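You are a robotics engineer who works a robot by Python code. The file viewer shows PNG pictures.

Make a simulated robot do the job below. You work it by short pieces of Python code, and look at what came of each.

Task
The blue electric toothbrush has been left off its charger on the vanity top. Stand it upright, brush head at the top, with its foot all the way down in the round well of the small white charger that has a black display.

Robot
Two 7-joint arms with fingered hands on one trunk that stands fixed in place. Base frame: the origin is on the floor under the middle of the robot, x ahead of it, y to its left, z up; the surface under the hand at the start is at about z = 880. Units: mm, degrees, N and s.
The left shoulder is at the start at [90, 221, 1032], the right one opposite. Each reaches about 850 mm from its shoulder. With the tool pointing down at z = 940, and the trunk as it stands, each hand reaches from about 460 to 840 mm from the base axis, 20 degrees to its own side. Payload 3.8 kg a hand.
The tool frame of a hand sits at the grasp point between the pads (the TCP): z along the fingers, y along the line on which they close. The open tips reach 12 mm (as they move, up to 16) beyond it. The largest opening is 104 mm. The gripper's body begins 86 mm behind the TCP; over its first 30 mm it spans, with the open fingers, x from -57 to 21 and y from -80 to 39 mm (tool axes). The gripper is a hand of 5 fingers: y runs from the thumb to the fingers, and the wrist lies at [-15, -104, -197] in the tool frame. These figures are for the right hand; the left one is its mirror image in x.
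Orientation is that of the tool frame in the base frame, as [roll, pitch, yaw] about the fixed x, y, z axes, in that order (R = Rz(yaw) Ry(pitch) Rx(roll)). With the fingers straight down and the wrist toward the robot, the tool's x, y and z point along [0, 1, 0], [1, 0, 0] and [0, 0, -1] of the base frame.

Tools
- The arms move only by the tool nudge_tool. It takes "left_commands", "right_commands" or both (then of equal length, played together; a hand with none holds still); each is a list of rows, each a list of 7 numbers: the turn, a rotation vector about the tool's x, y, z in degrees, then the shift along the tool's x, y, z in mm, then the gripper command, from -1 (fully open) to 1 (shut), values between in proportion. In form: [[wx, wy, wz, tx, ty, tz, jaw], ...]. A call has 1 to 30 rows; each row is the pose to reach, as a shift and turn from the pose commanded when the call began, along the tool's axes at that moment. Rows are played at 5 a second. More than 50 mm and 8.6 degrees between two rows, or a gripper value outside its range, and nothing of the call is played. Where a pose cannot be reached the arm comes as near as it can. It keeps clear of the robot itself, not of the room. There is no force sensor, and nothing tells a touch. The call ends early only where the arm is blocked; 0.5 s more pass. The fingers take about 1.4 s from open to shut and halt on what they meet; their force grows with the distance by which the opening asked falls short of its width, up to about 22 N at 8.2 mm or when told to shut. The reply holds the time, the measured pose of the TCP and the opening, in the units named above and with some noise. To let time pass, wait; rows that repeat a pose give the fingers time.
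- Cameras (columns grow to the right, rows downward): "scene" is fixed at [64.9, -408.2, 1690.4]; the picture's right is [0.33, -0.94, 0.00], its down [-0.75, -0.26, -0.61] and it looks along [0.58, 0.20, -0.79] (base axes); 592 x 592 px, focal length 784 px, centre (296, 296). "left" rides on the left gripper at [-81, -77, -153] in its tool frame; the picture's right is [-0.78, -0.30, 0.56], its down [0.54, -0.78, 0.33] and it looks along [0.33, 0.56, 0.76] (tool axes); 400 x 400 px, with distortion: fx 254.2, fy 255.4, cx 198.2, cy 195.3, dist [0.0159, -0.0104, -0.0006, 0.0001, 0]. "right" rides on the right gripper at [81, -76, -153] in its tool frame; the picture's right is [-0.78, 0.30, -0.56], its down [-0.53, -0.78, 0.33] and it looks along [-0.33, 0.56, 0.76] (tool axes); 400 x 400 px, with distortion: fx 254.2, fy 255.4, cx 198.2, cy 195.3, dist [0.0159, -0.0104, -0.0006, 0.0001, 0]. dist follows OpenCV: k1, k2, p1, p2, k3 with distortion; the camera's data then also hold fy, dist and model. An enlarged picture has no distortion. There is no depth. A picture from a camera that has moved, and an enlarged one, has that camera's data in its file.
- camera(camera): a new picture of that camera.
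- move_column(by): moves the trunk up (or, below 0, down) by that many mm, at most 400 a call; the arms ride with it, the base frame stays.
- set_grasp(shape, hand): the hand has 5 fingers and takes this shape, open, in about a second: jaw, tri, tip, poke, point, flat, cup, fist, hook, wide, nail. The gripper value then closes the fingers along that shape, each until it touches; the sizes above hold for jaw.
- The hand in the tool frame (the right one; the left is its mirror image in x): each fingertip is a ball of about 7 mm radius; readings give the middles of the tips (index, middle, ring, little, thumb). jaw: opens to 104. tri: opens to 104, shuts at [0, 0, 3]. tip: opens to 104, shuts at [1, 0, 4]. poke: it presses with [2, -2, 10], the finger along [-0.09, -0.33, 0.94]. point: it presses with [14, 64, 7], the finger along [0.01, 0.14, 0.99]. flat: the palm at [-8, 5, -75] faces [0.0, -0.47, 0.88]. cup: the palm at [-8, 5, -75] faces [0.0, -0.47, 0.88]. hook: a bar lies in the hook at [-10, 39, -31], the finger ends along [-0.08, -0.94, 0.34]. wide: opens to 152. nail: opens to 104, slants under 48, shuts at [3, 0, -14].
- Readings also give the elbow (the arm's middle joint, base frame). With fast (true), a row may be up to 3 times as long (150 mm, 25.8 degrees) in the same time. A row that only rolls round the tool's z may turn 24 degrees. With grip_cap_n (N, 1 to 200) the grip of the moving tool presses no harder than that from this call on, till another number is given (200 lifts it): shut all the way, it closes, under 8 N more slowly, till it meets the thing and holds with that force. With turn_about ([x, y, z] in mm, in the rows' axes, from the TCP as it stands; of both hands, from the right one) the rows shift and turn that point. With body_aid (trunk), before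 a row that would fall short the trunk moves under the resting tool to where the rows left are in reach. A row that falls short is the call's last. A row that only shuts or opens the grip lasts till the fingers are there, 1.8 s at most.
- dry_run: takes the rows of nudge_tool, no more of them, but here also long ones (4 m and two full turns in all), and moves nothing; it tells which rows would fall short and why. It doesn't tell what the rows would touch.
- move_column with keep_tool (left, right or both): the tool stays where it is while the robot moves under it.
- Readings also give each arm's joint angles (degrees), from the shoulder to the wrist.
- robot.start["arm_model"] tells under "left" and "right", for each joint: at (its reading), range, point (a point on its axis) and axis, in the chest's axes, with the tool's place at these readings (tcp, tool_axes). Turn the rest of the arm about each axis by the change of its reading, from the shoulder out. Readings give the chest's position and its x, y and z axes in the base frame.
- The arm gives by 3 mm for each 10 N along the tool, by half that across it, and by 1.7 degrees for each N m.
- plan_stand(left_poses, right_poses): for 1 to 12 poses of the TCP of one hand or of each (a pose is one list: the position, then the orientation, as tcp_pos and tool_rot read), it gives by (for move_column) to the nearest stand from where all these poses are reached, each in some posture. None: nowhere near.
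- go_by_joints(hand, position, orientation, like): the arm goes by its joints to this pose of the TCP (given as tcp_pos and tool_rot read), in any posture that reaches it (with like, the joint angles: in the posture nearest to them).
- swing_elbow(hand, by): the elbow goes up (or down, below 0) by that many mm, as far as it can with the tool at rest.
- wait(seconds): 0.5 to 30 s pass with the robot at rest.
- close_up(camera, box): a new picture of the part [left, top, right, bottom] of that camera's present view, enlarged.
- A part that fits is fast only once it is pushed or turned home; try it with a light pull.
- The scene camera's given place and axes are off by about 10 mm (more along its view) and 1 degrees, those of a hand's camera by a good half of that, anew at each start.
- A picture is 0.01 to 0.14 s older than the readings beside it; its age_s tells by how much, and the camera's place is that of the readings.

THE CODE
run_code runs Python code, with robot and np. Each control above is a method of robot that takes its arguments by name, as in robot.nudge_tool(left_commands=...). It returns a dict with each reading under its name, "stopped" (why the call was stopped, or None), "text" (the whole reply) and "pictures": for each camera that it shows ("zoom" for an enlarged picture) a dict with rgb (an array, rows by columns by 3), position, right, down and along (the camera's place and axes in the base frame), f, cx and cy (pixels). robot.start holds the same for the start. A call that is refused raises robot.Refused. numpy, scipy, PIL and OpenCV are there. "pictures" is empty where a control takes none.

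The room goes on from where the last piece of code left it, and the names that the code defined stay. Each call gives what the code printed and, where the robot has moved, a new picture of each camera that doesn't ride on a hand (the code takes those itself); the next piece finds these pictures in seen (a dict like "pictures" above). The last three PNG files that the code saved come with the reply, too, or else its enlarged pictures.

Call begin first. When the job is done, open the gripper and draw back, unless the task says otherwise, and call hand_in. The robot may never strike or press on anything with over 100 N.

Request:
begin()

```text
The code runs in /workdir/runs/start0.
t: 0.0
left_tcp_pos: [557.1, -54.7, 1186.1]
left_tool_rot: [179.9, 0.0, 90.1]
left_grip_width: 104.0
left_shape: jaw
left_fingertips: [[-6.4, 57.9, 3.8], [10.5, 59.3, 3.8], [28.1, 59.6, -0.2], [43.8, 57.4, -18.4], [0.0, -59.1, 1.6]]
left_joint angles: [138.6, 1.9, -69.2, 59.4, -105.1, 105.0, -125.4]
left_elbow: [331.0, 202.0, 1198.5]
right_tcp_pos: [388.1, -475.5, 1179.1]
right_tool_rot: [179.9, 0.1, 90.0]
right_grip_width: 103.6
right_shape: jaw
right_fingertips: [[5.5, 58.4, 2.9], [-10.9, 59.2, 4.3], [-27.8, 59.2, 0.2], [-43.0, 57.4, -18.5], [0.6, -59.2, 2.5]]
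right_joint angles: [31.7, 100.9, 39.1, 90.7, 100.8, -106.7, 7.9]
right_elbow: [91.7, -503.9, 1110.5]
trunk travel left (down, up): [-125.0, 331.0]
chest position: [52.1, -0.5, 1043.9]
chest axes: [[0.9593, 0.0, -0.2825], [0.0, 1.0, 0.0001], [0.2825, -0.0001, 0.9593]]
at 0 s; pictures: scene
```

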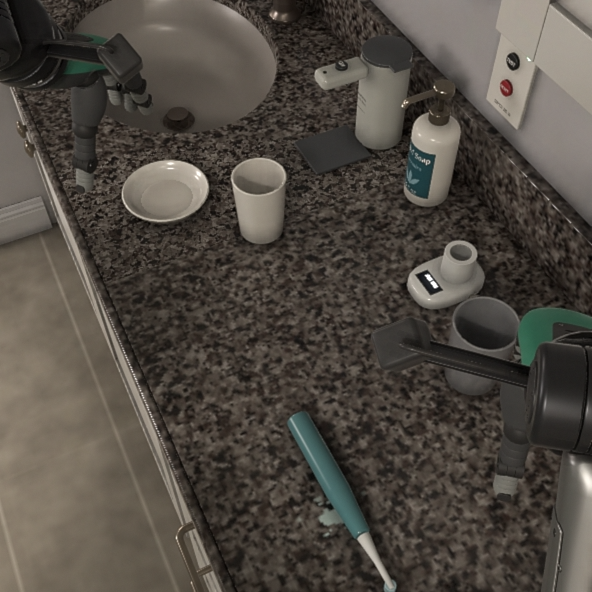

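```python
from PIL import Image
import json
print({k:v for k,v in robot.start.items() if k not in('pictures','text')})
sc=robot.start['pictures']['scene']
print({k:v for k,v in sc.items() if k!='rgb'})
def save(p,name,scale=1):
    im=Image.fromarray(p['rgb'] if isinstance(p,dict) else p)
    if scale!=1: im=im.resize((int(im.width*scale),int(im.height*scale)),Image.LANCZOS)
    im.save(name)
z1=robot.close_up(camera='scene',box=[395,220,505,330])['pictures']['zoom']
z2=robot.close_up(camera='scene',box=[240,392,440,592])['pictures']['zoom']
r=robot.camera(camera='right')['pictures']['right']
print({k:v for k,v in z1.items() if k!='rgb'},z1['rgb'].shape)
print({k:v for k,v in r.items() if k!='rgb'})
save(z1,'a.png');save(z2,'b.png');save(r,'c.png',2)
```

```text
{'stopped': None, 't': 0.0, 'left_tcp_pos': [557.1, -54.7, 1186.1], 'left_tool_rot': [179.9, 0.0, 90.1], 'left_grip_width': 104.0, 'left_shape': 'jaw', 'left_fingertips': [[-6.4, 57.9, 3.8], [10.5, 59.3, 3.8], [28.1, 59.6, -0.2], [43.8, 57.4, -18.4], [0.0, -59.1, 1.6]], 'left_joint angles': [138.6, 1.9, -69.2, 59.4, -105.1, 105.0, -125.4], 'left_elbow': [331.0, 202.0, 1198.5], 'right_tcp_pos': [388.1, -475.5, 1179.1], 'right_tool_rot': [179.9, 0.1, 90.0], 'right_grip_width': 103.6, 'right_shape': 'jaw', 'right_fingertips': [[5.5, 58.4, 2.9], [-10.9, 59.2, 4.3], [-27.8, 59.2, 0.2], [-43.0, 57.4, -18.5], [0.6, -59.2, 2.5]], 'right_joint angles': [31.7, 100.9, 39.1, 90.7, 100.8, -106.7, 7.9], 'right_elbow': [91.7, -503.9, 1110.5], 'trunk travel left (down, up)': [-125.0, 331.0], 'chest position': [52.1, -0.5, 1043.9], 'chest axes': [[0.9593, 0.0, -0.2825], [0.0, 1.0, 0.0001], [0.2825, -0.0001, 0.9593]], 'arm_model': {'left': {'at': [138.56, 1.93, -69.2, 59.39, -105.11, 105.03, -125.38], 'range': [[-66.0, 170.0], [-23.0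, 147.0], [-147.0, 147.0], [2.0, 144.0], [-164.0, 164.0], [-115.0, 115.0], [-172.0, 172.0]], 'point': [[39.6, 152.2, 0.2], [39.6, 221.2, 0.2], [97.6, 224.2, 65.8], [225.5, 203.5, 226.7], [259.2, 135.8, 305.3], [287.1, -39.7, 440.0], [331.3, -39.6, 407.3]], 'axis': [[0.0, -1.0, 0.0001], [-0.7499, 0.0001, 0.6616], [-0.6612, -0.0338, -0.7495], [0.7089, -0.355, -0.6094], [-0.1254, 0.7868, -0.6043], [0.4852, 0.5799, 0.6544], [-0.8032, -0.0002, 0.5957]], 'slides': [False, False, False, False, False, False, False], 'tcp': [443.1, -54.7, 280.4], 'tool_axes': [[-0.0008, 1.0, -0.0008], [0.9591, 0.001, 0.2829], [0.2829, -0.0005, -0.9591]]}, 'right': {'at': [31.69, 100.95, 39.14, 90.74, 100.84, -106.67, 7.94], 'range': [[-66.0, 170.0], [-23.0, 147.0], [-147.0, 147.0], [2.0, 144.0], [-164.0, 164.0], [-115.0, 115.0], [-172.0, 172.0]], 'point': [[39.6, -151.9, 0.2], [39.6, -221.0, 0.2], [30.9, -307.0, 14.4], [20.4, -504.1, 75.1], [52.7, -519.2, 178.1], [127.6, -489.6, 386.1], [171.7, -489.6, 353.3]], 'axis': [[0.0, -1.0, 0.0001], [-0.8508, 0.0, -0.5255], [-0.0999, -0.9818, 0.1617], [-0.9372, 0.1474, 0.3161], [0.3355, 0.1326, 0.9327], [0.0824, -0.9904, 0.1112], [0.8027, -0.0002, -0.5964]], 'slides': [False, False, False, False, False, False, False], 'tcp': [283.4, -474.6, 226.4], 'tool_axes': [[0.0, 1.0, -0.0003], [0.9594, 0.0, 0.2822], [0.2822, -0.0003, -0.9594]]}}}
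{'position': array([  64.9, -408.2, 1690.4]), 'right': array([ 0.3318, -0.9433,  0.    ]), 'down': array([-0.7466, -0.2626, -0.6113]), 'along': array([ 0.5766,  0.2028, -0.7914]), 'f': 783.9, 'cx': 296.0, 'cy': 296.0, 'age_s': 0.054}
{'position': array([  64.9, -408.2, 1690.4]), 'right': array([ 0.3318, -0.9433,  0.    ]), 'down': array([-0.7466, -0.2626, -0.6113]), 'along': array([ 0.5766,  0.2028, -0.7914]), 'f': 4218.9, 'cx': -532.8, 'cy': 409.0, 'age_s': 0.054} (592, 592, 3)
{'position': array([ 311.2, -394.6, 1332. ]), 'right': array([ 0.2951, -0.7757,  0.5579]), 'down': array([-0.7771, -0.5346, -0.3322]), 'along': array([ 0.5559, -0.3355, -0.7605]), 'f': 254.2, 'cx': 198.2, 'cy': 195.3, 'fy': 255.4, 'dist': array([ 0.0159, -0.0104, -0.0006,  0.0001,  0.    ]), 'model': 'radial', 'age_s': 0.032}
at 0 s; pictures: a.png, b.png, c.png
```

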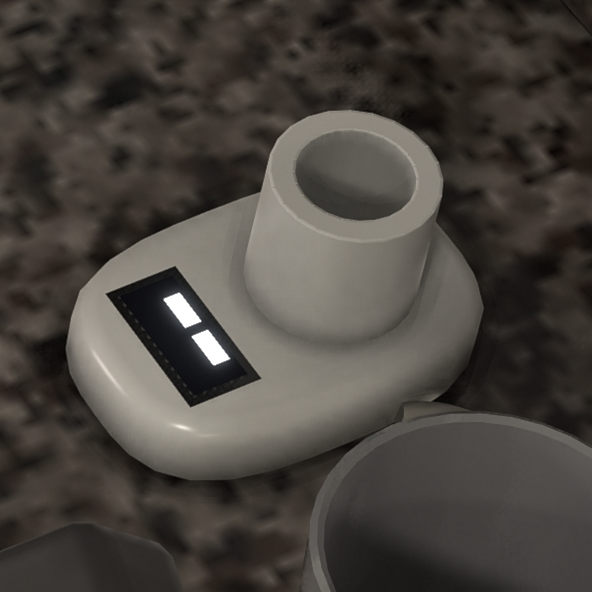

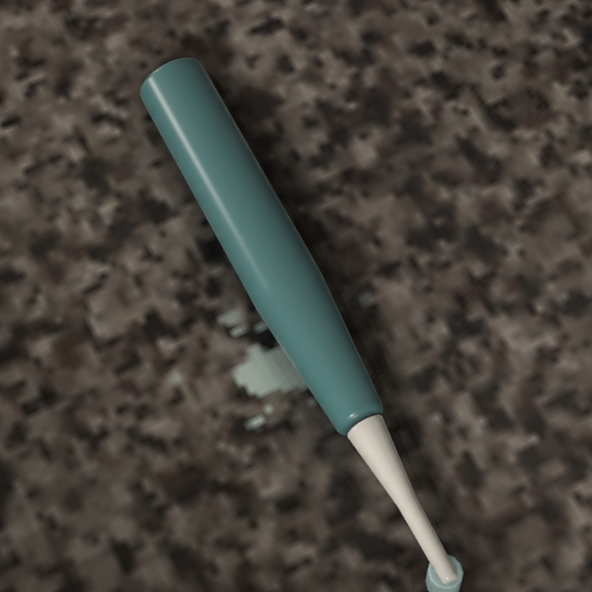

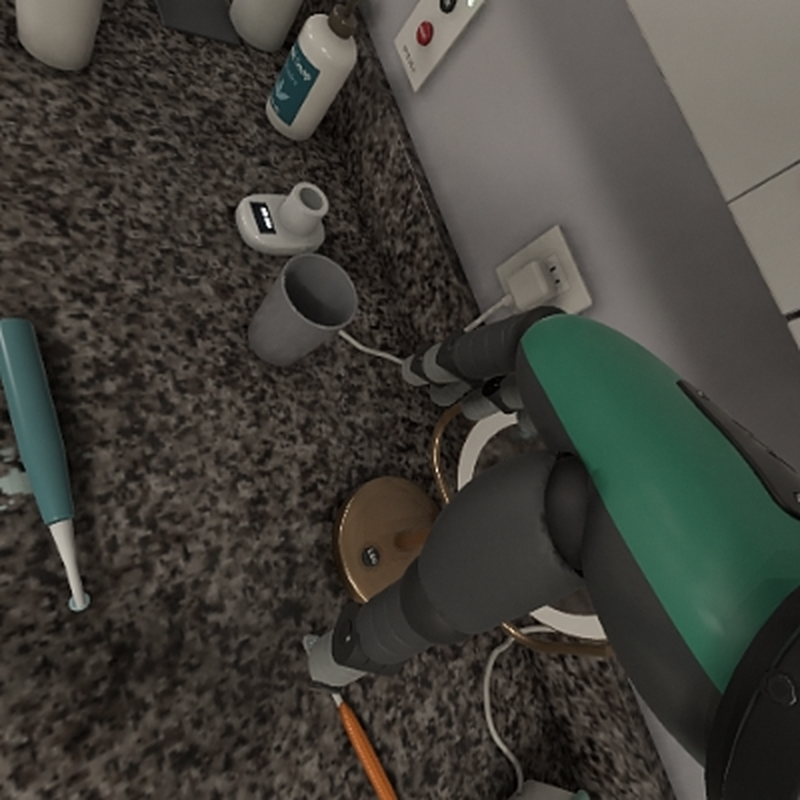

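```python
import cv2
from scipy.spatial.transform import Rotation as Rot
np.set_printoptions(precision=2,suppress=True,linewidth=150)
def ray(p,uv):
    u,v=uv
    if 'dist' in p and p.get('dist') is not None:
        K=np.array([[p['f'],0,p['cx']],[0,p.get('fy',p['f']),p['cy']],[0,0,1]])
        x,y=cv2.undistortPoints(np.array([[[u,v]]],float),K,np.array(p['dist']))[0,0]
    else:
        x=(u-p['cx'])/p['f'];y=(v-p['cy'])/p.get('fy',p['f'])
    d=np.array(p['along'])+x*np.array(p['right'])+y*np.array(p['down'])
    return np.array(p['position']),d/np.linalg.norm(d)
def onz(p,uv,z):
    o,d=ray(p,uv);return o+d*(z-o[2])/d[2]
def tri(*obs):
    A=np.zeros((3,3));b=np.zeros(3);rs=[ray(p,uv) for p,uv in obs]
    for o,d in rs:
        M=np.eye(3)-np.outer(d,d);A+=M;b+=M@o
    X=np.linalg.solve(A,b)
    return X,[round(float(np.linalg.norm(np.cross(X-o,d))),1) for o,d in rs]
def proj(p,X):
    X=np.atleast_2d(X)-p['position']
    z=X@p['along'];x=X@p['right']/z;y=X@p['down']/z
    if p.get('dist') is not None:
        k1,k2,p1,p2,k3=p['dist'];r2=x*x+y*y;c=1+k1*r2+k2*r2*r2
        x,y=x*c+2*p1*x*y+p2*(r2+2*x*x),y*c+p1*(r2+2*y*y)+2*p2*x*y
    return np.c_[p['f']*x+p['cx'],p.get('fy',p['f'])*y+p['cy']]
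r0=r
print('well',tri((z1,(355,175)),(r0,(311/2,197/2))))
print('display',tri((z1,(184,335)),(r0,(264/2,217/2))))
print('foot',tri((z2,(168,72)),(r0,(15/2,321/2))))
print('neck',tri((z2,(365,425)),(r0,(60/2,521/2))))
print('head',tri((z2,(446,574)),(r0,(79/2,602/2))))
print('cup',tri((sc,(486,323)),(r0,(320/2,290/2))))
l0=robot.camera(camera='left')['pictures']['left']
save(l0,'a.png',2)
z3=robot.close_up(camera='right',box=[0,140,170,310])['pictures']['zoom']
z4=robot.close_up(camera='right',box=[105,75,205,175])['pictures']['zoom']
save(z3,'b.png');save(z4,'c.png')
```

```text
well (array([ 755.47, -392.91,  928.65]), [3.8, 3.8])
display (array([ 738.8 , -363.27,  875.75]), [4.3, 4.3])
foot (array([ 501.01, -257.59,  850.54]), [3.3, 3.3])
neck (array([ 369.5 , -377.6 ,  900.04]), [3.0, 3.0])
head (array([ 328.72, -417.3 ,  903.76]), [2.8, 2.8])
cup (array([ 583.23, -438.89, 1018.08]), [3.8, 3.8])
at 0 s; pictures: a.png, b.png, c.png
```

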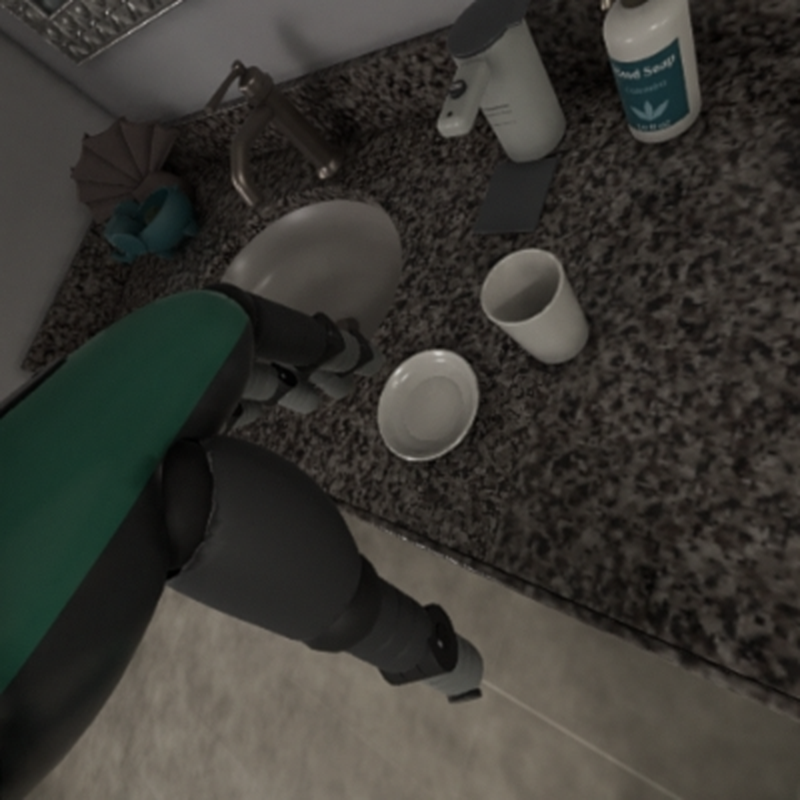

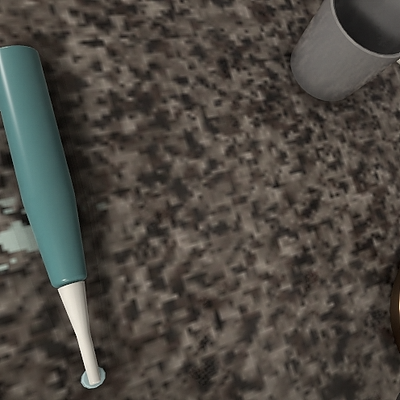

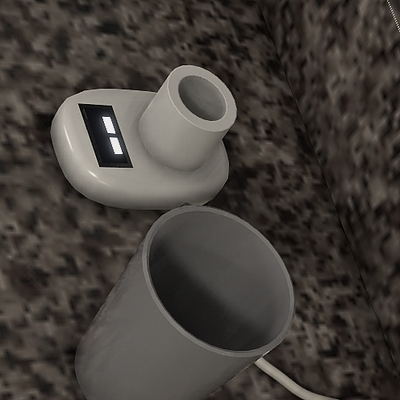

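```python
def topmap(p,z=880,x0=150,x1=1000,y0=-800,y1=150,s=1.0,grid=True):
    xs=np.arange(x1,x0,-1/s);ys=np.arange(y1,y0,-1/s)
    X,Y=np.meshgrid(xs,ys,indexing='ij')
    P=np.c_[X.ravel(),Y.ravel(),np.full(X.size,z)]
    uv=proj(p,P).astype(np.float32)
    zz=(P-p['position'])@p['along']; 
    nrm=np.linalg.norm(P-p['position'],axis=1)
    uv[zz/nrm<0.55]=-100
    im=cv2.remap(p['rgb'],uv[:,0].reshape(X.shape),uv[:,1].reshape(X.shape),cv2.INTER_LINEAR)
    if grid:
        for x in range(int(np.ceil(x0/100)*100),x1,100):
            i=int((x1-x)*s);cv2.line(im,(0,i),(im.shape[1],i),(255,255,0),1);cv2.putText(im,str(x),(2,i-2),0,0.4,(255,255,0))
        for y in range(int(np.ceil(y0/100)*100),y1,100):
            j=int((y1-y)*s);cv2.line(im,(j,0),(j,im.shape[0]),(255,255,0),1);cv2.putText(im,str(y),(j+2,12),0,0.4,(255,255,0))
    return im
save(topmap(sc),'a.png');save(topmap(r0),'b.png')
for n,p,uv,z in [('foot',z2,(168,72),894),('neck',z2,(365,425),894),('head',z2,(446,574),894),('foot',r0,(7.5,160.5),894),('neck',r0,(30,260.5),894),('head',r0,(39.5,301),894),('well',z1,(355,175),935),('well',r0,(155.5,98.5),935)]:
    print(n,onz(p,uv,z))
def rpy(R): return Rot.from_matrix(R).as_euler('xyz',degrees=True).tolist()
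def Rm(e): return Rot.from_euler('xyz',e,degrees=True).as_matrix()
def frame(x,z):
    x=np.array(x,float);z=np.array(z,float);x/=np.linalg.norm(x);z=z-x*(x@z);z/=np.linalg.norm(z)
    return np.c_[x,np.cross(z,x),z]
print(robot.plan_stand(right_poses=[[420,-330,895,180,0,-129]])['text'])
for a in (-60,-40,-20,0,20):
    R=frame([0,0,1],[np.cos(np.radians(a)),np.sin(np.radians(a)),0])
    print(a,robot.plan_stand(right_poses=[[745,-395,1010]+rpy(R)])['text'])
```

```text
foot [ 480.81 -262.82  894.  ]
neck [ 371.74 -374.37  894.  ]
head [ 331.44 -414.64  894.  ]
foot [ 481.78 -272.54  894.  ]
neck [ 370.42 -380.39  894.  ]
head [ 329.61 -420.62  894.  ]
well [ 750.83 -389.39  935.  ]
well [ 747.25 -396.54  935.  ]
by: 0.0
solution.py:74: UserWarning: Gimbal lock detected. Setting third angle to zero since it is not possible to uniquely determine all angles.
-60 by: None
-40 by: -100.0
-20 by: -100.0
0 by: 0.0
20 by: 0.0
at 0 s; pictures: scene, a.png, b.png
```

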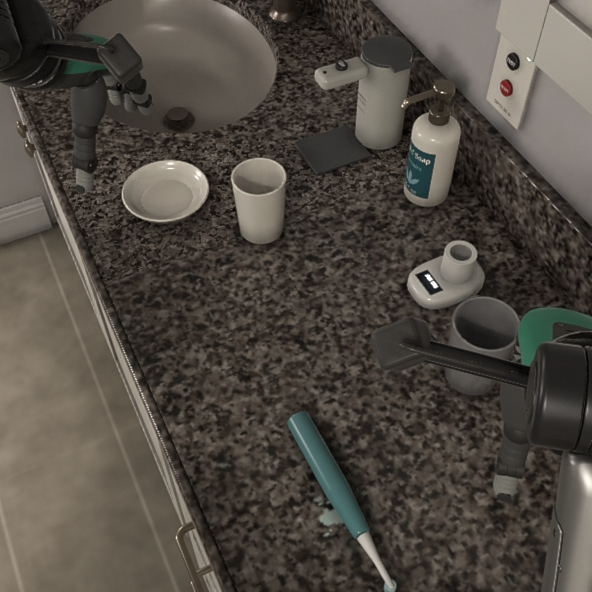

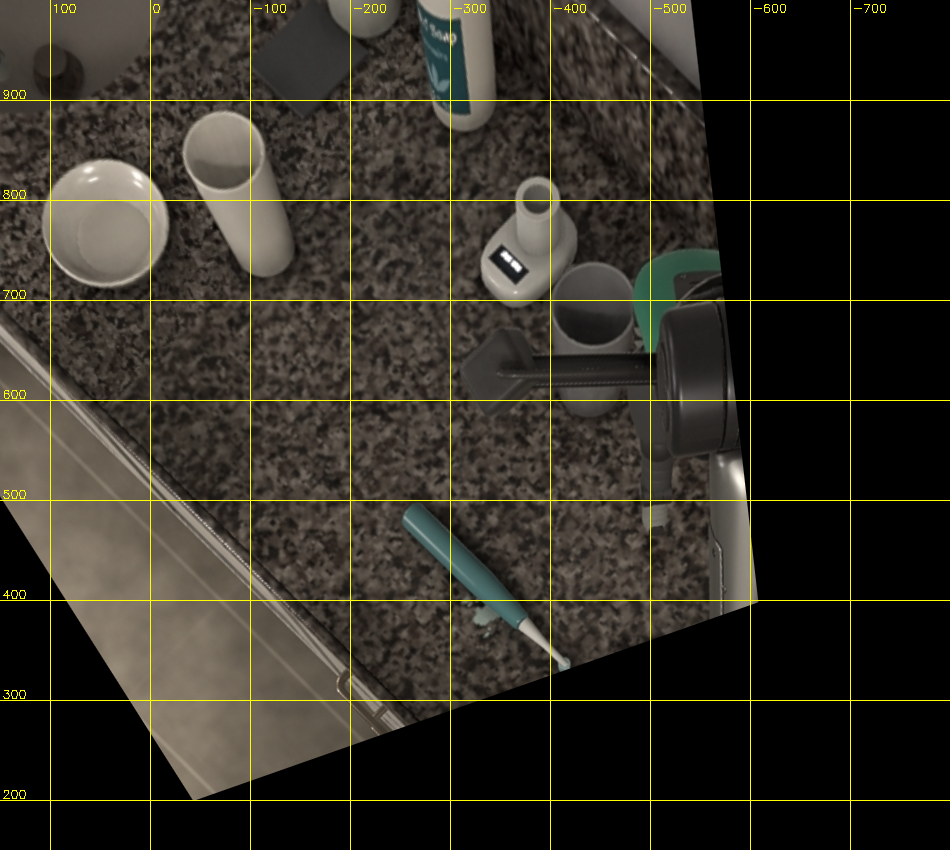

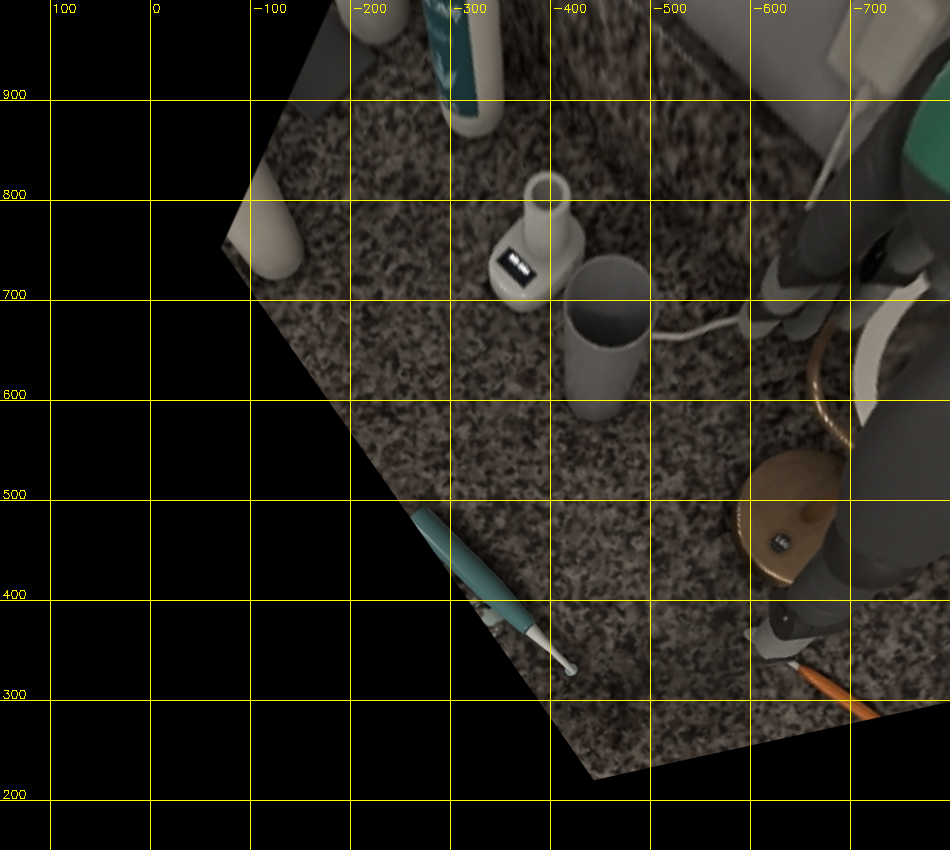

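```python
from scipy.optimize import least_squares
import warnings; warnings.filterwarnings('ignore')
AM=robot.start['arm_model']
st=robot.start
def fk(hand,q,s=None,full=False):
    s=s or st
    m=AM[hand];Rr=np.eye(3);t=np.zeros(3);pts=[]
    for i in range(7):
        a=np.array(m['axis'][i]);a=a/np.linalg.norm(a);p=np.array(m['point'][i])
        pts.append(Rr@p+t)
        Ri=Rot.from_rotvec(a*np.radians(q[i]-m['at'][i])).as_matrix()
        t=Rr@(p-Ri@p)+t;Rr=Rr@Ri
    C=np.array(s['chest axes']).T;c=np.array(s['chest position'])
    P=C@(Rr@np.array(m['tcp'])+t)+c;R=C@Rr@np.array(m['tool_axes']).T
    if full: return P,R,np.array([C@p+c for p in pts])
    return P,R
def ik(hand,P,R,q0,s=None,w=0.0):
    rg=np.array(AM[hand]['range'])
    def f(q):
        p,r=fk(hand,q,s)
        return np.r_[p-P,200*Rot.from_matrix(r@R.T).as_rotvec(),w*(q-q0)]
    o=least_squares(f,np.clip(q0,rg[:,0]+2.1,rg[:,1]-2.1),bounds=(rg[:,0]+2,rg[:,1]-2),max_nfev=60)
    return o.x,np.linalg.norm(o.fun[:6])
def iks(hand,P,R,n=25,s=None):
    rg=np.array(AM[hand]['range']);out=[];rs=np.random.RandomState(0)
    for k in range(n):
        q,e=ik(hand,np.array(P,float),R,rs.uniform(rg[:,0],rg[:,1]),s)
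        if e<1: out.append((min((q-rg[:,0]).min(),(rg[:,1]-q).min()),q))
    out.sort(key=lambda a:-a[0])
    for m,q in out[:8]: print(round(m),q.round(0),'elbow',fk(hand,q,s,True)[2][3].round(0))
    return out
print(fk('right',st['right_joint angles'],full=True))
Rp=frame([-1,-1,0],[0,0,-1])
print('pick');o=iks('right',[425,-325,896],Rp)
def Rplace(a,t=0):
    h=np.array([np.cos(np.radians(a)),np.sin(np.radians(a)),0]);up=np.array([0,0,1.])
    t=np.radians(t)
    return frame(np.cos(t)*up+np.sin(t)*h,np.cos(t)*h-np.sin(t)*up)
for a in (-10,-20,-30):
    print('place',a);o=iks('right',[750,-393,1010],Rplace(a),n=15)
```

```text
(array([ 387.95, -475.56, 1180.59]), array([[ 0.,  1., -0.],
       [ 1., -0.,  0.],
       [ 0., -0., -1.]]), array([[  90.14, -152.4 , 1032.89],
       [  90.14, -221.5 , 1032.88],
       [  85.83, -307.52, 1048.88],
       [  92.95, -504.67, 1109.88],
       [ 153.07, -519.93, 1199.52],
       [ 283.76, -490.65, 1377.88],
       [ 316.76, -490.63, 1333.93]]))
pick
22 [-12. 124.  19.  97. -29.  93.  59.] elbow [ 197. -459. 1169.]
20 [-11. 127.  16.  97. -27.  92.  56.] elbow [ 198. -451. 1181.]
20 [-16. 120.  25.  97. -33.  95.  62.] elbow [ 195. -469. 1151.]
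18 [ -20.  116.   33.   97.  143.  -97. -115.] elbow [ 195. -477. 1131.]
13 [ -33.  110.   51.   97.  137. -102. -109.] elbow [ 196. -488. 1098.]
5 [107.  73. -81.  97. -52. 110.  79.] elbow [ 202. -493. 1039.]
2 [ 146.  -21.  128.   97. -134. -105.  169.] elbow [ 319. -141. 1198.]
2 [  95.   72.  -66.   97.  125. -113.  -99.] elbow [ 205. -491. 1021.]
place -10
34 [ 55.  11.  -5.  88. 128.  60. -42.] elbow [ 292. -274.  826.]
32 [ 55.  15.  -8.  88. -49. -63. 140.] elbow [ 291. -291.  830.]
8 [ 72.  43. -47.  88. -23. -80. 164.] elbow [ 290. -404.  919.]
4 [ 60. -19.  25.  88. 108.  36. -60.] elbow [ 303. -138.  849.]
3 [ 61. -20.  27.  88. -73. -35. 119.] elbow [ 304. -132.  853.]
2 [ 61. -21.  27.  88. -73. -34. 119.] elbow [ 304. -130.  854.]
2 [ 113.   50. -105.   88.    4.  -84. -170.] elbow [ 298. -428. 1050.]
2 [ 113.   50. -105.   88.    4.  -84. -170.] elbow [ 298. -428. 1049.]
place -20
31 [ 60.   8.  -7.  81. 117.  68. -36.] elbow [ 310. -257.  842.]
27 [ 60.  10.  -9.  81. -61. -70. 145.] elbow [ 310. -265.  844.]
9 [ 74.  35. -47.  81. -30. -88. 163.] elbow [ 314. -370.  916.]
7 [ 62. -16.  20.  81. -88. -47. 138.] elbow [ 313. -148.  856.]
3 [ 64. -20.  25.  81. -93. -44. 138.] elbow [ 313. -132.  865.]
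2 [ 64. -21.  25.  81.  87.  43. -42.] elbow [ 314. -130.  866.]
2 [ 112.   43. -105.   81.    7.  -94. -170.] elbow [ 324. -398. 1049.]
2 [ 112.   43. -105.   81.    7.  -94. -170.] elbow [ 324. -398. 1049.]
place -30
27 [ 66.   4.  -9.  70. 108.  76. -29.] elbow [ 331. -238.  865.]
21 [ 66.   4.  -8.  70. -72. -76. 151.] elbow [ 331. -237.  865.]
10 [ 67. -13.  15.  70. -96. -61. 149.] elbow [ 329. -161.  873.]
8 [ 78.  26. -46.  70. -37. -95. 164.] elbow [ 338. -332.  920.]
4 [  69.  -19.   24.   70. -106.  -55.  150.] elbow [ 329. -136.  885.]
3 [ 69. -20.  25.  70.  73.  55. -29.] elbow [ 329. -133.  886.]
2 [ 117.   32. -115.   70. -162.  100.   15.] elbow [ 349. -356. 1069.]
2 [ 111.   34. -105.   70.   10. -101. -170.] elbow [ 347. -362. 1047.]
at 0 s; pictures: none, as the robot has not moved
```

```python
st=robot.move_column(by=120);print(st['text'])
views=[]
def cam(name='right'):
    o=robot.camera(camera=name);return o['pictures'][name]
r1=cam();save(r1,'a.png',2)
```

```text
t: 1.9
left_tcp_pos: [558.2, -54.9, 1304.7]
left_tool_rot: [-179.8, 0.1, 90.1]
left_grip_width: 104.0
left_shape: jaw
left_fingertips: [[-6.4, 57.9, 3.8], [10.5, 59.3, 3.8], [28.1, 59.6, -0.2], [43.8, 57.4, -18.4], [0.0, -59.1, 1.6]]
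left_joint angles: [131.4, -0.8, -80.6, 48.9, -97.9, 95.7, -130.8]
left_elbow: [281.8, 187.7, 1339.3]
right_tcp_pos: [390.7, -474.8, 1297.4]
right_tool_rot: [-179.6, 0.0, 90.0]
right_grip_width: 103.6
right_shape: jaw
right_fingertips: [[5.5, 58.4, 2.9], [-10.9, 59.2, 4.3], [-27.8, 59.2, 0.2], [-43.0, 57.4, -18.5], [0.6, -59.2, 2.5]]
right_joint angles: [22.7, 108.0, 25.6, 88.1, 106.7, -94.2, 5.8]
right_elbow: [42.1, -494.1, 1271.2]
trunk travel left (down, up): [-245.0, 211.0]
chest position: [5.9, 0.8, 1173.0]
chest axes: [[0.9929, 0.0001, -0.1187], [0.0, 1.0, 0.0002], [0.1187, -0.0002, 0.9929]]
at 2 s; pictures: scene, a.png
```

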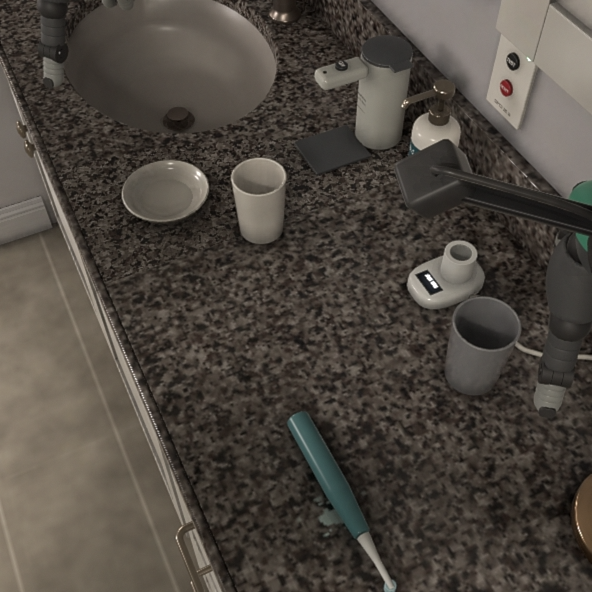

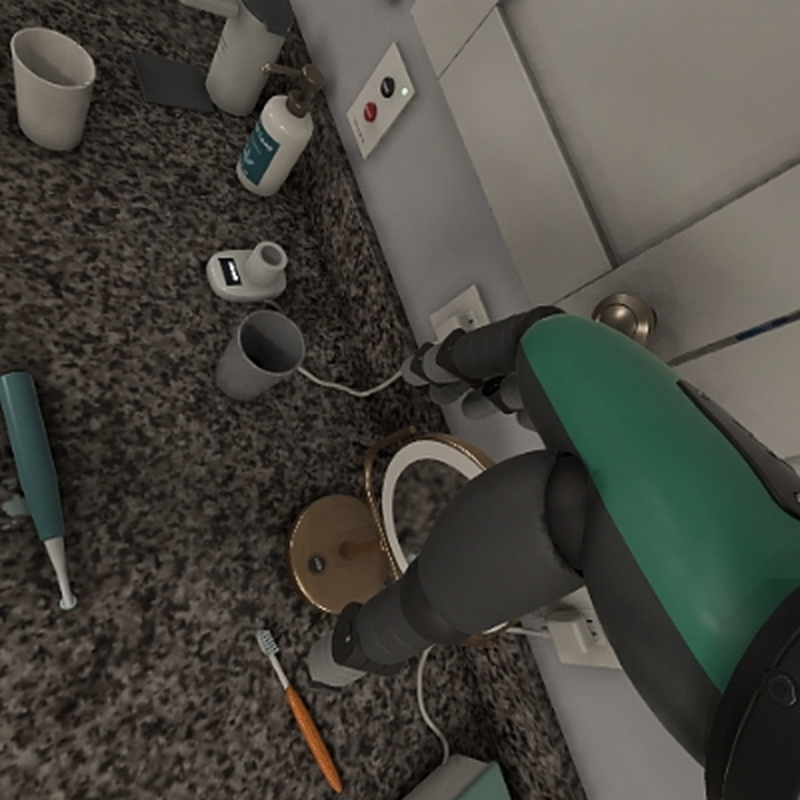

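```python
print('pick');o=iks('right',[425,-325,896],Rp,n=20)
for a,t in ((-10,0),(-20,0),(-30,0),(-20,15),(-30,15)):
    print('place',a,t);o=iks('right',[750,-393,1000],Rplace(a,t),n=14)
```

```text
pick
17 [ 86.  65. -88.  84. -60.  98.  65.] elbow [ 194. -471. 1141.]
14 [-52. 128.  30.  84. -32.  82.  49.] elbow [ 223. -440. 1247.]
9 [  64.   62.  -58.   84.  109. -106. -111.] elbow [ 189. -465. 1095.]
8 [ 64.  61. -57.  84. -71. 107.  69.] elbow [ 189. -465. 1094.]
7 [ 62.  61. -54.  84. -72. 108.  69.] elbow [ 189. -463. 1088.]
7 [  60.   60.  -52.   84.  107. -108. -110.] elbow [ 189. -462. 1085.]
3 [109. -20. 119.  84.  67. 103. -13.] elbow [ 325. -143. 1213.]
3 [109. -20. 118.  84.  67. 104. -13.] elbow [ 325. -143. 1212.]
place -10 0
38 [ 46.  15. -17.  63. 118.  55. -10.] elbow [ 247. -288.  966.]
7 [ 45.   0.   6.  63. -82. -42. 165.] elbow [ 248. -225.  956.]
6 [  49.  -13.   28.   63. -106.  -30.  166.] elbow [ 257. -168.  972.]
5 [  72.   36.  -79.   63.  -20.  -73. -167.] elbow [ 276. -370. 1066.]
5 [ 103.  -18.  142.   63.   83.  -42. -111.] elbow [ 329. -147. 1177.]
4 [  69.   36.  -75.   63.  -23.  -73. -168.] elbow [ 273. -368. 1059.]
3 [  68.   36.  -72.   63.  -24.  -72. -169.] elbow [ 272. -367. 1054.]
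2 [ 46.  14. -15.  63. -63. -54. 170.] elbow [ 247. -284.  965.]
place -20 0
34 [ 53.  11. -21.  51. 114.  66.  -4.] elbow [ 274. -267.  990.]
8 [  77.   28.  -88.   51.  -12.  -82. -164.] elbow [ 302. -330. 1079.]
5 [  99.  -18.  139.   51.  106.  -48. -131.] elbow [ 330. -150. 1155.]
3 [  94.   23. -127.   51. -161.   81.   30.] elbow [ 322. -313. 1139.]
2 [  70.   27.  -71.   51.  -24.  -80. -170.] elbow [ 294. -326. 1053.]
2 [  70.   26.  -70.   51.  -25.  -80. -170.] elbow [ 293. -325. 1053.]
2 [ 62. -21.  51.  51.  35.  37.   5.] elbow [ 286. -137. 1023.]
place -30 0
28 [ 65.   5. -23.  30. 111.  74.   5.] elbow [ 308. -233. 1038.]
8 [  79.   14.  -88.   30.   -8.  -83. -164.] elbow [ 322. -263. 1080.]
3 [  73.   13.  -65.   30.  -30.  -82. -169.] elbow [ 316. -258. 1062.]
3 [  92.  -11.  144.   30.  115.  -63. -148.] elbow [ 332. -182. 1120.]
3 [  72.   12.  -62.   30.  -33.  -81. -169.] elbow [ 315. -257. 1059.]
2 [  87.   12. -117.   30. -162.   83.   23.] elbow [ 329. -258. 1103.]
2 [  69.  -14.   50.   30. -145.  -58. -170.] elbow [ 311. -173. 1053.]
2 [  73.  -16.   66.   30. -162.  -56. -166.] elbow [ 314. -166. 1064.]
place -20 15
23 [ 53.   3.  -4.  57. -64. -64. 149.] elbow [ 277. -235.  989.]
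22 [ 53.  -1.   4.  57. 109.  61. -32.] elbow [ 277. -216.  989.]
16 [ 54.  -7.  15.  57. -82. -55. 146.] elbow [ 279. -190.  994.]
7 [ 58. -16.  32.  57. -99. -47. 146.] elbow [ 283. -154. 1011.]
6 [ 100.   27. -124.   57.   29.  -78. -166.] elbow [ 318. -329. 1166.]
6 [ 65.  25. -52.  57. -23. -80. 166.] elbow [ 288. -325. 1041.]
5 [  95.   29. -113.   57. -159.   80.   10.] elbow [ 313. -338. 1148.]
4 [ 107.  -19.  142.   57.  117.  -39. -152.] elbow [ 327. -144. 1195.]
place -30 15
22 [ 63.  -1.  -0.  40. 104.  71. -20.] elbow [ 305. -213. 1032.]
12 [ 64.  -7.  14.  40. -90. -66. 160.] elbow [ 305. -193. 1034.]
12 [ 63.  -1.  -0.  40. -76. -71. 160.] elbow [ 305. -213. 1032.]
10 [  92.   18. -112.   40. -154.   84.    8.] elbow [ 329. -285. 1132.]
10 [  92.   18. -112.   40. -154.   84.    8.] elbow [ 329. -285. 1132.]
8 [  68.  -15.   39.   40. -115.  -58.  161.] elbow [ 308. -163. 1050.]
6 [ 100.  -15.  140.   40.  133.  -54. -166.] elbow [ 333. -161. 1162.]
4 [ 68.  12. -40.  40. -38. -82. 168.] elbow [ 310. -264. 1050.]
at 2 s; pictures: none, as the robot has not moved
```

```python
jaw={'right':-1.0,'left':-1.0}
def pose(hand='right',s=None):
    s=s or st
    return np.array(s[hand+'_tcp_pos']),Rm(s[hand+'_tool_rot'])
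def rows_to(hand,wps,step=30,ang=6,hold=0):
    P0,R0=pose(hand);rows=[];Pa,Ra=P0,R0
    for P,R in wps:
        P=np.array(P,float);R=Ra if R is None else R
        rv=Rot.from_matrix(Ra.T@R).as_rotvec()
        n=max(1,int(np.ceil(max(np.linalg.norm(P-Pa)/step,np.degrees(np.linalg.norm(rv))/ang))))
        for i in range(1,n+1):
            Pi=Pa+(P-Pa)*i/n;Ri=Ra@Rot.from_rotvec(rv*i/n).as_matrix()
            rows.append(list(np.degrees(Rot.from_matrix(R0.T@Ri).as_rotvec()))+list(R0.T@(Pi-P0))+[jaw[hand]])
        Pa,Ra=P,R
    rows+= [rows[-1]]*hold
    return [[float(x) for x in r_] for r_ in rows]
def show(hand='right'):
    print('t',st['t'],hand,st[hand+'_tcp_pos'],st[hand+'_tool_rot'],'w',st[hand+'_grip_width'],'q',st[hand+'_joint angles'],'elb',st[hand+'_elbow'],'stopped',st['stopped'])
def move(P,R=None,hand='right',step=30,ang=6,hold=1,**kw):
    global st
    rows=rows_to(hand,[(P,R)],step,ang,hold)
    assert len(rows)<=30,len(rows)
    st=robot.nudge_tool(**{hand+'_commands':rows},**kw);show(hand)
    if st['stopped']: print(st['text'])
    return st
def Rdown(yaw): return Rm([180,0,yaw])
def snap(hand='right',keep=True):
    global st
    o=robot.camera(camera=hand);p=o['pictures'][hand]
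    if hand+'_tcp_pos' in o: p['tcp']=pose(hand,o)
    else: p['tcp']=pose(hand)
    p['hand']=hand
    if keep: views.append(p)
    return p
def zoom(X,size_mm,camera='right',p=None):
    p=p or (sc if camera=='scene' else snap(camera,keep=False))
    u,v=proj(p,np.array(X,float))[0];d=(np.array(X)-p['position'])@p['along']
    h=size_mm/2*p['f']/d;W=p['rgb'].shape[1];h=min(max(h,W/12),W/2-1)
    u=min(max(u,h),W-h);v=min(max(v,h),W-h)
    return robot.close_up(camera=camera,box=[int(round(u-h)),int(round(v-h)),int(round(u-h))+int(2*h),int(round(v-h))+int(2*h)])['pictures']['zoom']
o=robot.camera(camera='right');print(o.keys())
v0=snap()
move([450,-300,1170],Rdown(90));v1=snap()
move([560,-300,1100],Rdown(90));v2=snap();zc2=zoom([750,-393,920],130)
save(v1,'a.png',2);save(v2,'b.png',2);save(zc2,'c.png',2)
```

```text
dict_keys(['stopped', 'text', 'taken', 'pictures'])
t 4.2 right [449.9, -300.2, 1171.7] [179.8, 0.0, 90.0] w 103.6 q [7.7, 114.5, 24.6, 117.6, 101.7, -68.8, 38.0] elb [67.6, -483.3, 1302.4] stopped None
t 5.8 right [558.0, -300.6, 1099.9] [179.8, 0.0, 90.0] w 103.6 q [-19.3, 128.1, 29.2, 101.4, 101.6, -49.5, 36.3] elb [153.4, -440.9, 1328.9] stopped None
at 6 s; pictures: scene, a.png, b.png, c.png
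```

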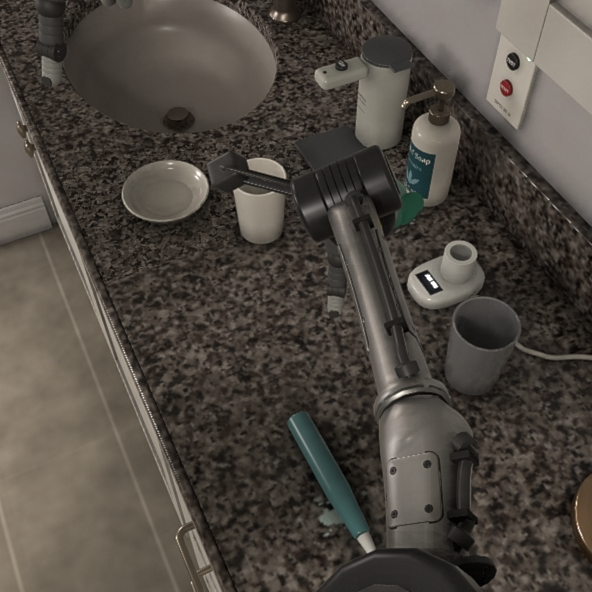

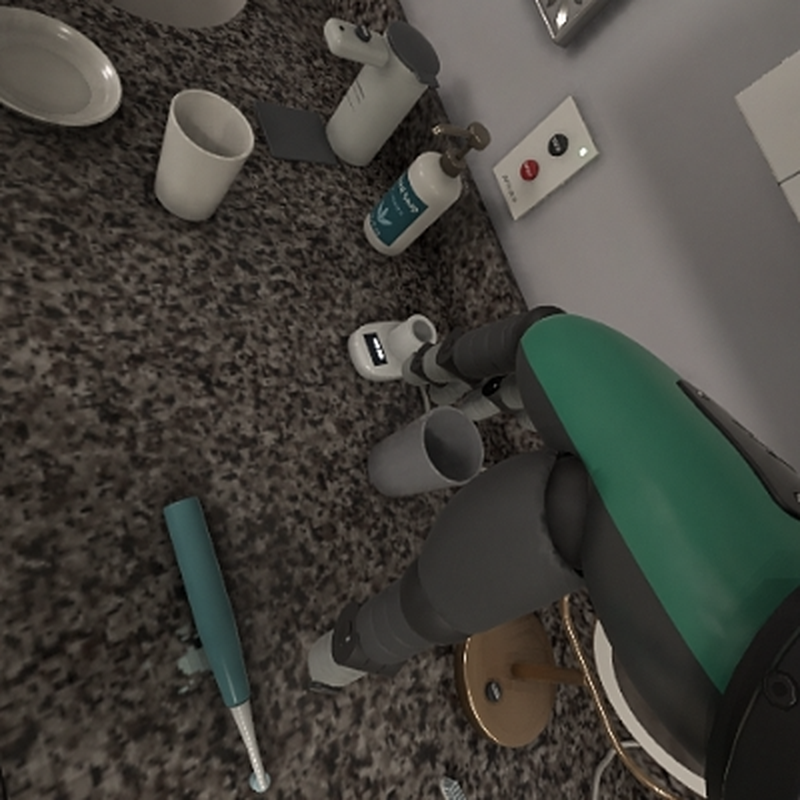

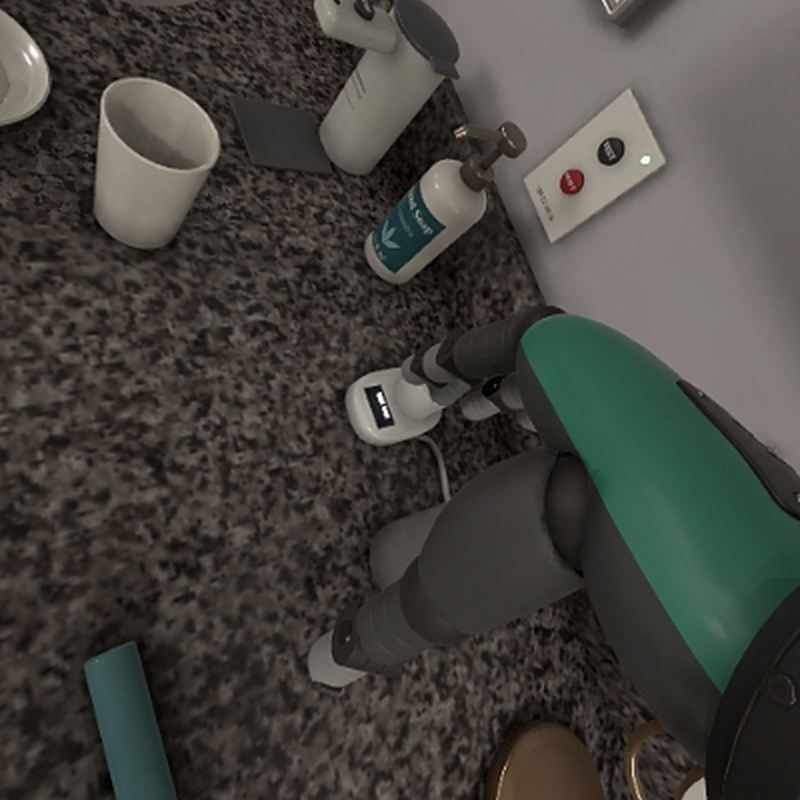

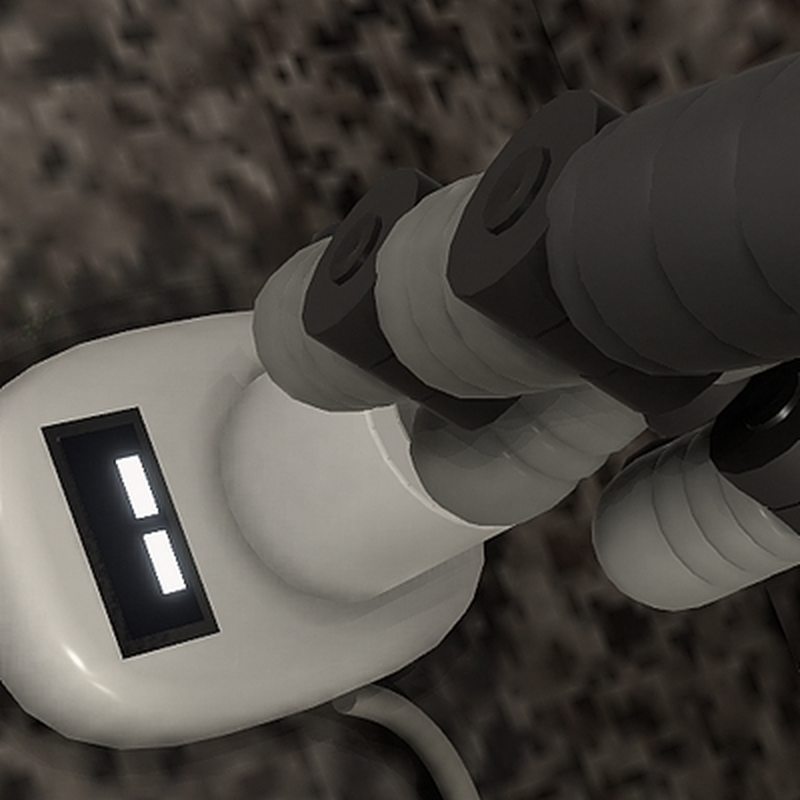

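```python
print('cab corner',tri((v1,(737/2,97/2)),(r1,(412/2,15/2))), tri((v1,(737/2,97/2)),(sc,(497,32))))
print('door corner',tri((v1,(780/2,182/2)),(r1,(440/2,77/2))), tri((v1,(780/2,182/2)),(sc,(534,62))))
print('red btn',tri((v1,(529/2,170/2)),(r1,(370/2,111/2)),(v2,(572/2,182/2))))
print('well',tri((v1,(423/2,329/2)),(r1,(272/2,254/2)),(r0,(311/2,197/2))))
print('cup',tri((v1,(452/2,446/2)),(r1,(272/2,342/2)),(r0,(320/2,290/2))))
print('wcup',tri((v1,(212/2,123/2)),(r1,(53/2,56/2)),(v2,(160/2,125/2))))
print('foot',tri((v1,(181/2,503/2)),(r1,(16/2,375/2)),(v2,(110/2,653/2))))
```

```text
cab corner (array([ 725.23, -382.62, 1264.68]), [0.2, 0.2]) (array([ 716.27, -375.32, 1269.15]), [3.9, 3.9])
door corner (array([ 685.99, -421.36, 1265.31]), [1.5, 1.5]) (array([ 680.22, -414.48, 1269.05]), [5.0, 5.0])
red btn (array([ 930.78, -397.16, 1052.58]), [1.4, 1.7, 0.3])
well (array([ 747.86, -396.15,  934.49]), [0.6, 0.8, 0.4])
cup (array([ 610.82, -445.38,  979.48]), [2.2, 1.5, 1.1])
wcup (array([ 751.06, -121.51,  975.52]), [0.9, 2.3, 1.4])
foot (array([ 479.3 , -270.53,  894.44]), [2.3, 2.0, 0.5])
at 6 s; pictures: none, as the robot has not moved
```

```python
W0=np.array([748,-396,934.])
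move([580,-400,1070],Rdown(90));v3=snap();zc3=zoom(W0-[0,0,10],120)
move([600,-330,1050],Rdown(50));v4=snap();zc4=zoom(W0-[0,0,10],120)
save(v4,'a.png',2);save(zc3,'b.png',2);save(zc4,'c.png',2)
```

```text
t 7.1 right [578.5, -399.4, 1070.6] [179.8, -0.1, 90.0] w 103.6 q [-24.6, 120.2, 28.2, 89.7, 104.7, -47.9, 18.3] elb [147.3, -466.8, 1292.3] stopped None
t 9.1 right [601.5, -331.3, 1049.5] [-179.9, 0.2, 49.9] w 103.6 q [-35.5, 138.5, 35.5, 90.9, 86.7, -64.0, 81.7] elb [219.9, -401.8, 1320.3] stopped None
at 9 s; pictures: scene, a.png, b.png, c.png
```

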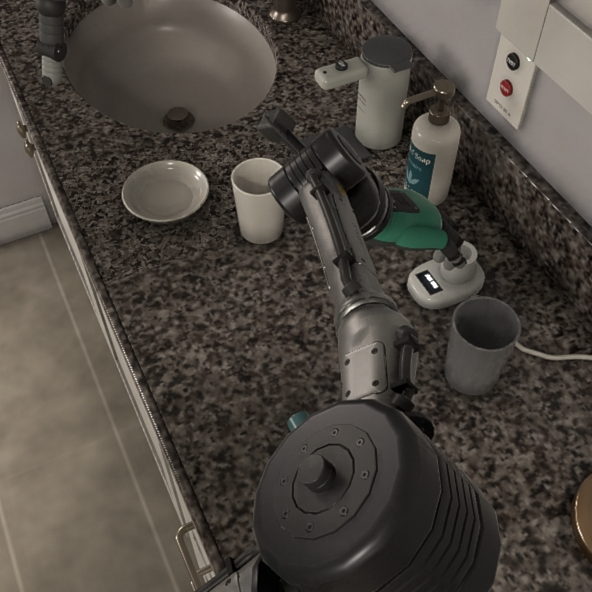

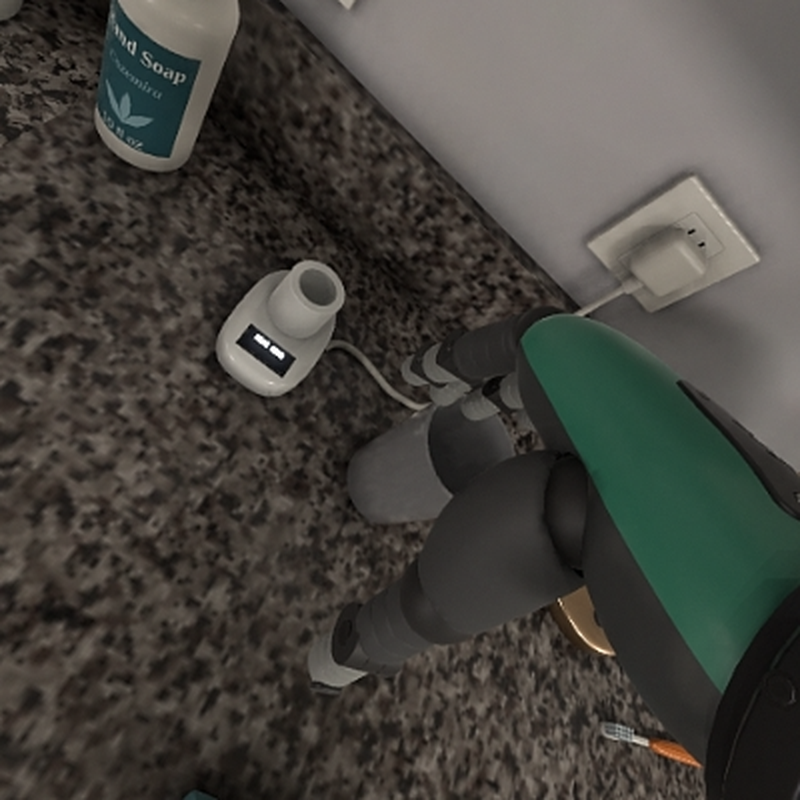

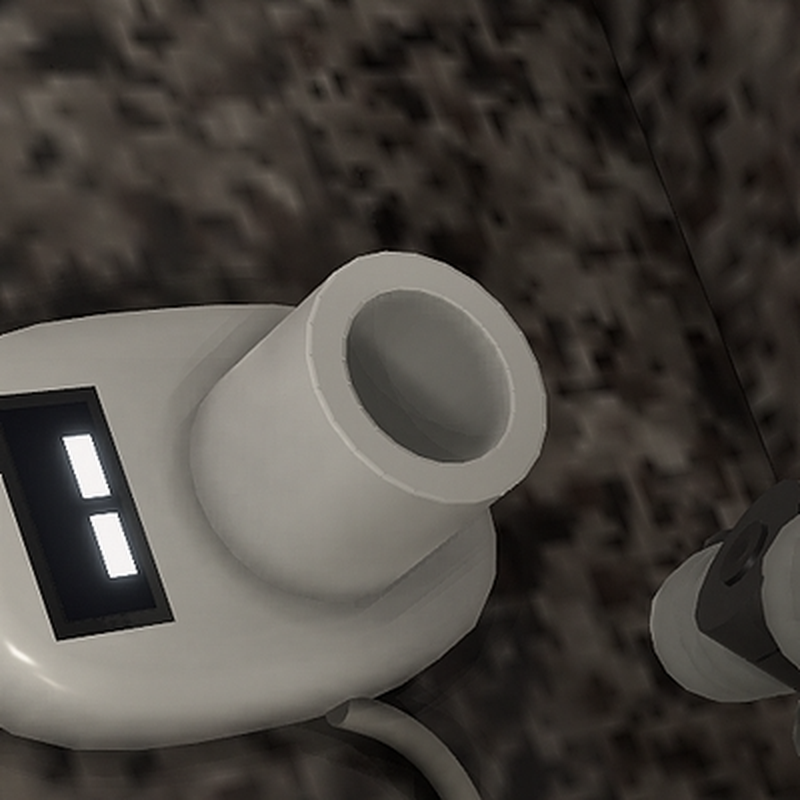

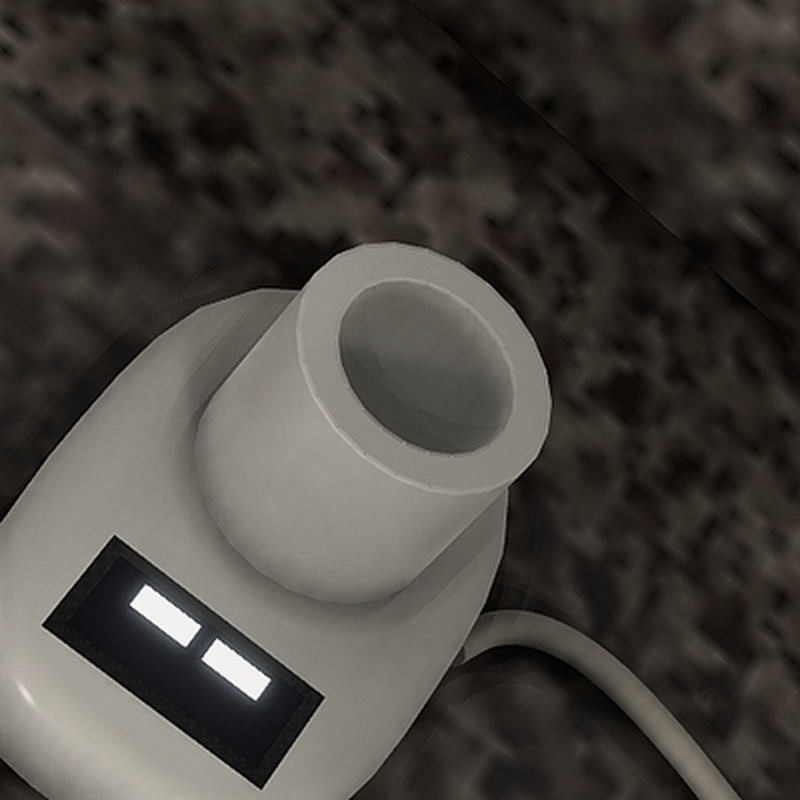

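```python
move([470,-300,1060],Rdown(90));v5=snap()
rows=rows_to('right',[([450,-300,1050],Rdown(135)),([430,-310,1030],Rdown(180)),([420,-320,1030],Rdown(225))],step=50,ang=8)
print(robot.dry_run(right_commands=rows)['text'])
```

```text
t 11.2 right [470.5, -297.1, 1062.3] [179.9, -0.1, 90.1] w 103.6 q [-11.4, 103.8, 30.4, 123.7, 82.0, -64.2, 45.0] elb [92.9, -502.7, 1238.5] stopped None
every row is in reach
right fingertips at the last pose, as now bent (base frame): [[374.0, -285.0, 1026.0], [386.0, -272.0, 1025.0], [398.0, -260.0, 1029.0], [410.0, -251.0, 1048.0], [461.0, -363.0, 1027.0]]
at 11 s; pictures: scene
```

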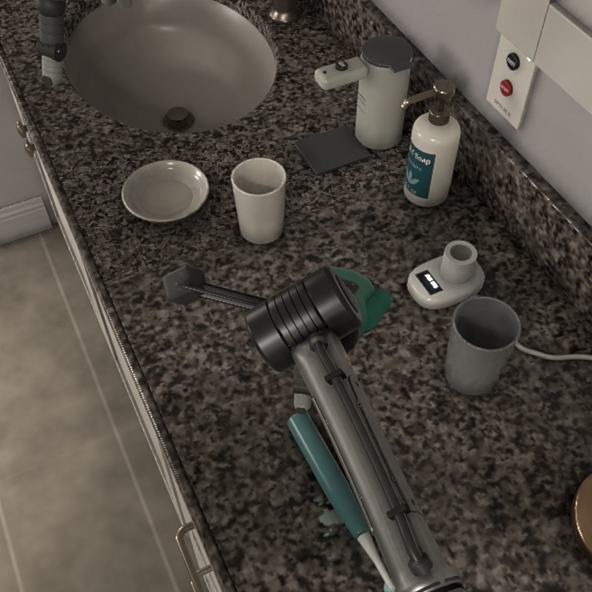

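```python
B0=np.array([425,-325,894.])
move([450,-300,1050],Rdown(135));v6=snap();zb6=zoom(B0+[-20,-20,0],260)
move([430,-310,1030],Rdown(180));v7=snap();zb7=zoom(B0+[-20,-20,0],260)
move([420,-320,1020],Rdown(225));v8=snap();zb8=zoom(B0+[-20,-20,0],260)
save(v6,'a.png',2);save(v7,'b.png',2);save(v8,'c.png',2)
```

```text
t 13.4 right [449.8, -302.3, 1049.2] [-179.9, 0.1, 134.8] w 103.6 q [-12.8, 96.4, 30.3, 114.2, 111.5, -61.9, -19.8] elb [81.0, -508.5, 1200.7] stopped None
t 15.3 right [430.2, -308.4, 1029.6] [179.9, -0.1, -179.8] w 103.6 q [-28.1, 108.2, 34.9, 98.8, 140.6, -76.0, -77.1] elb [125.2, -491.9, 1239.3] stopped None
t 17.4 right [419.6, -321.1, 1019.5] [179.9, 0.1, -134.9] w 103.6 q [-41.4, 121.7, 41.3, 87.2, 144.2, -97.6, -117.7] elb [184.6, -458.2, 1263.0] stopped None
at 17 s; pictures: scene, a.png, b.png, c.png
```

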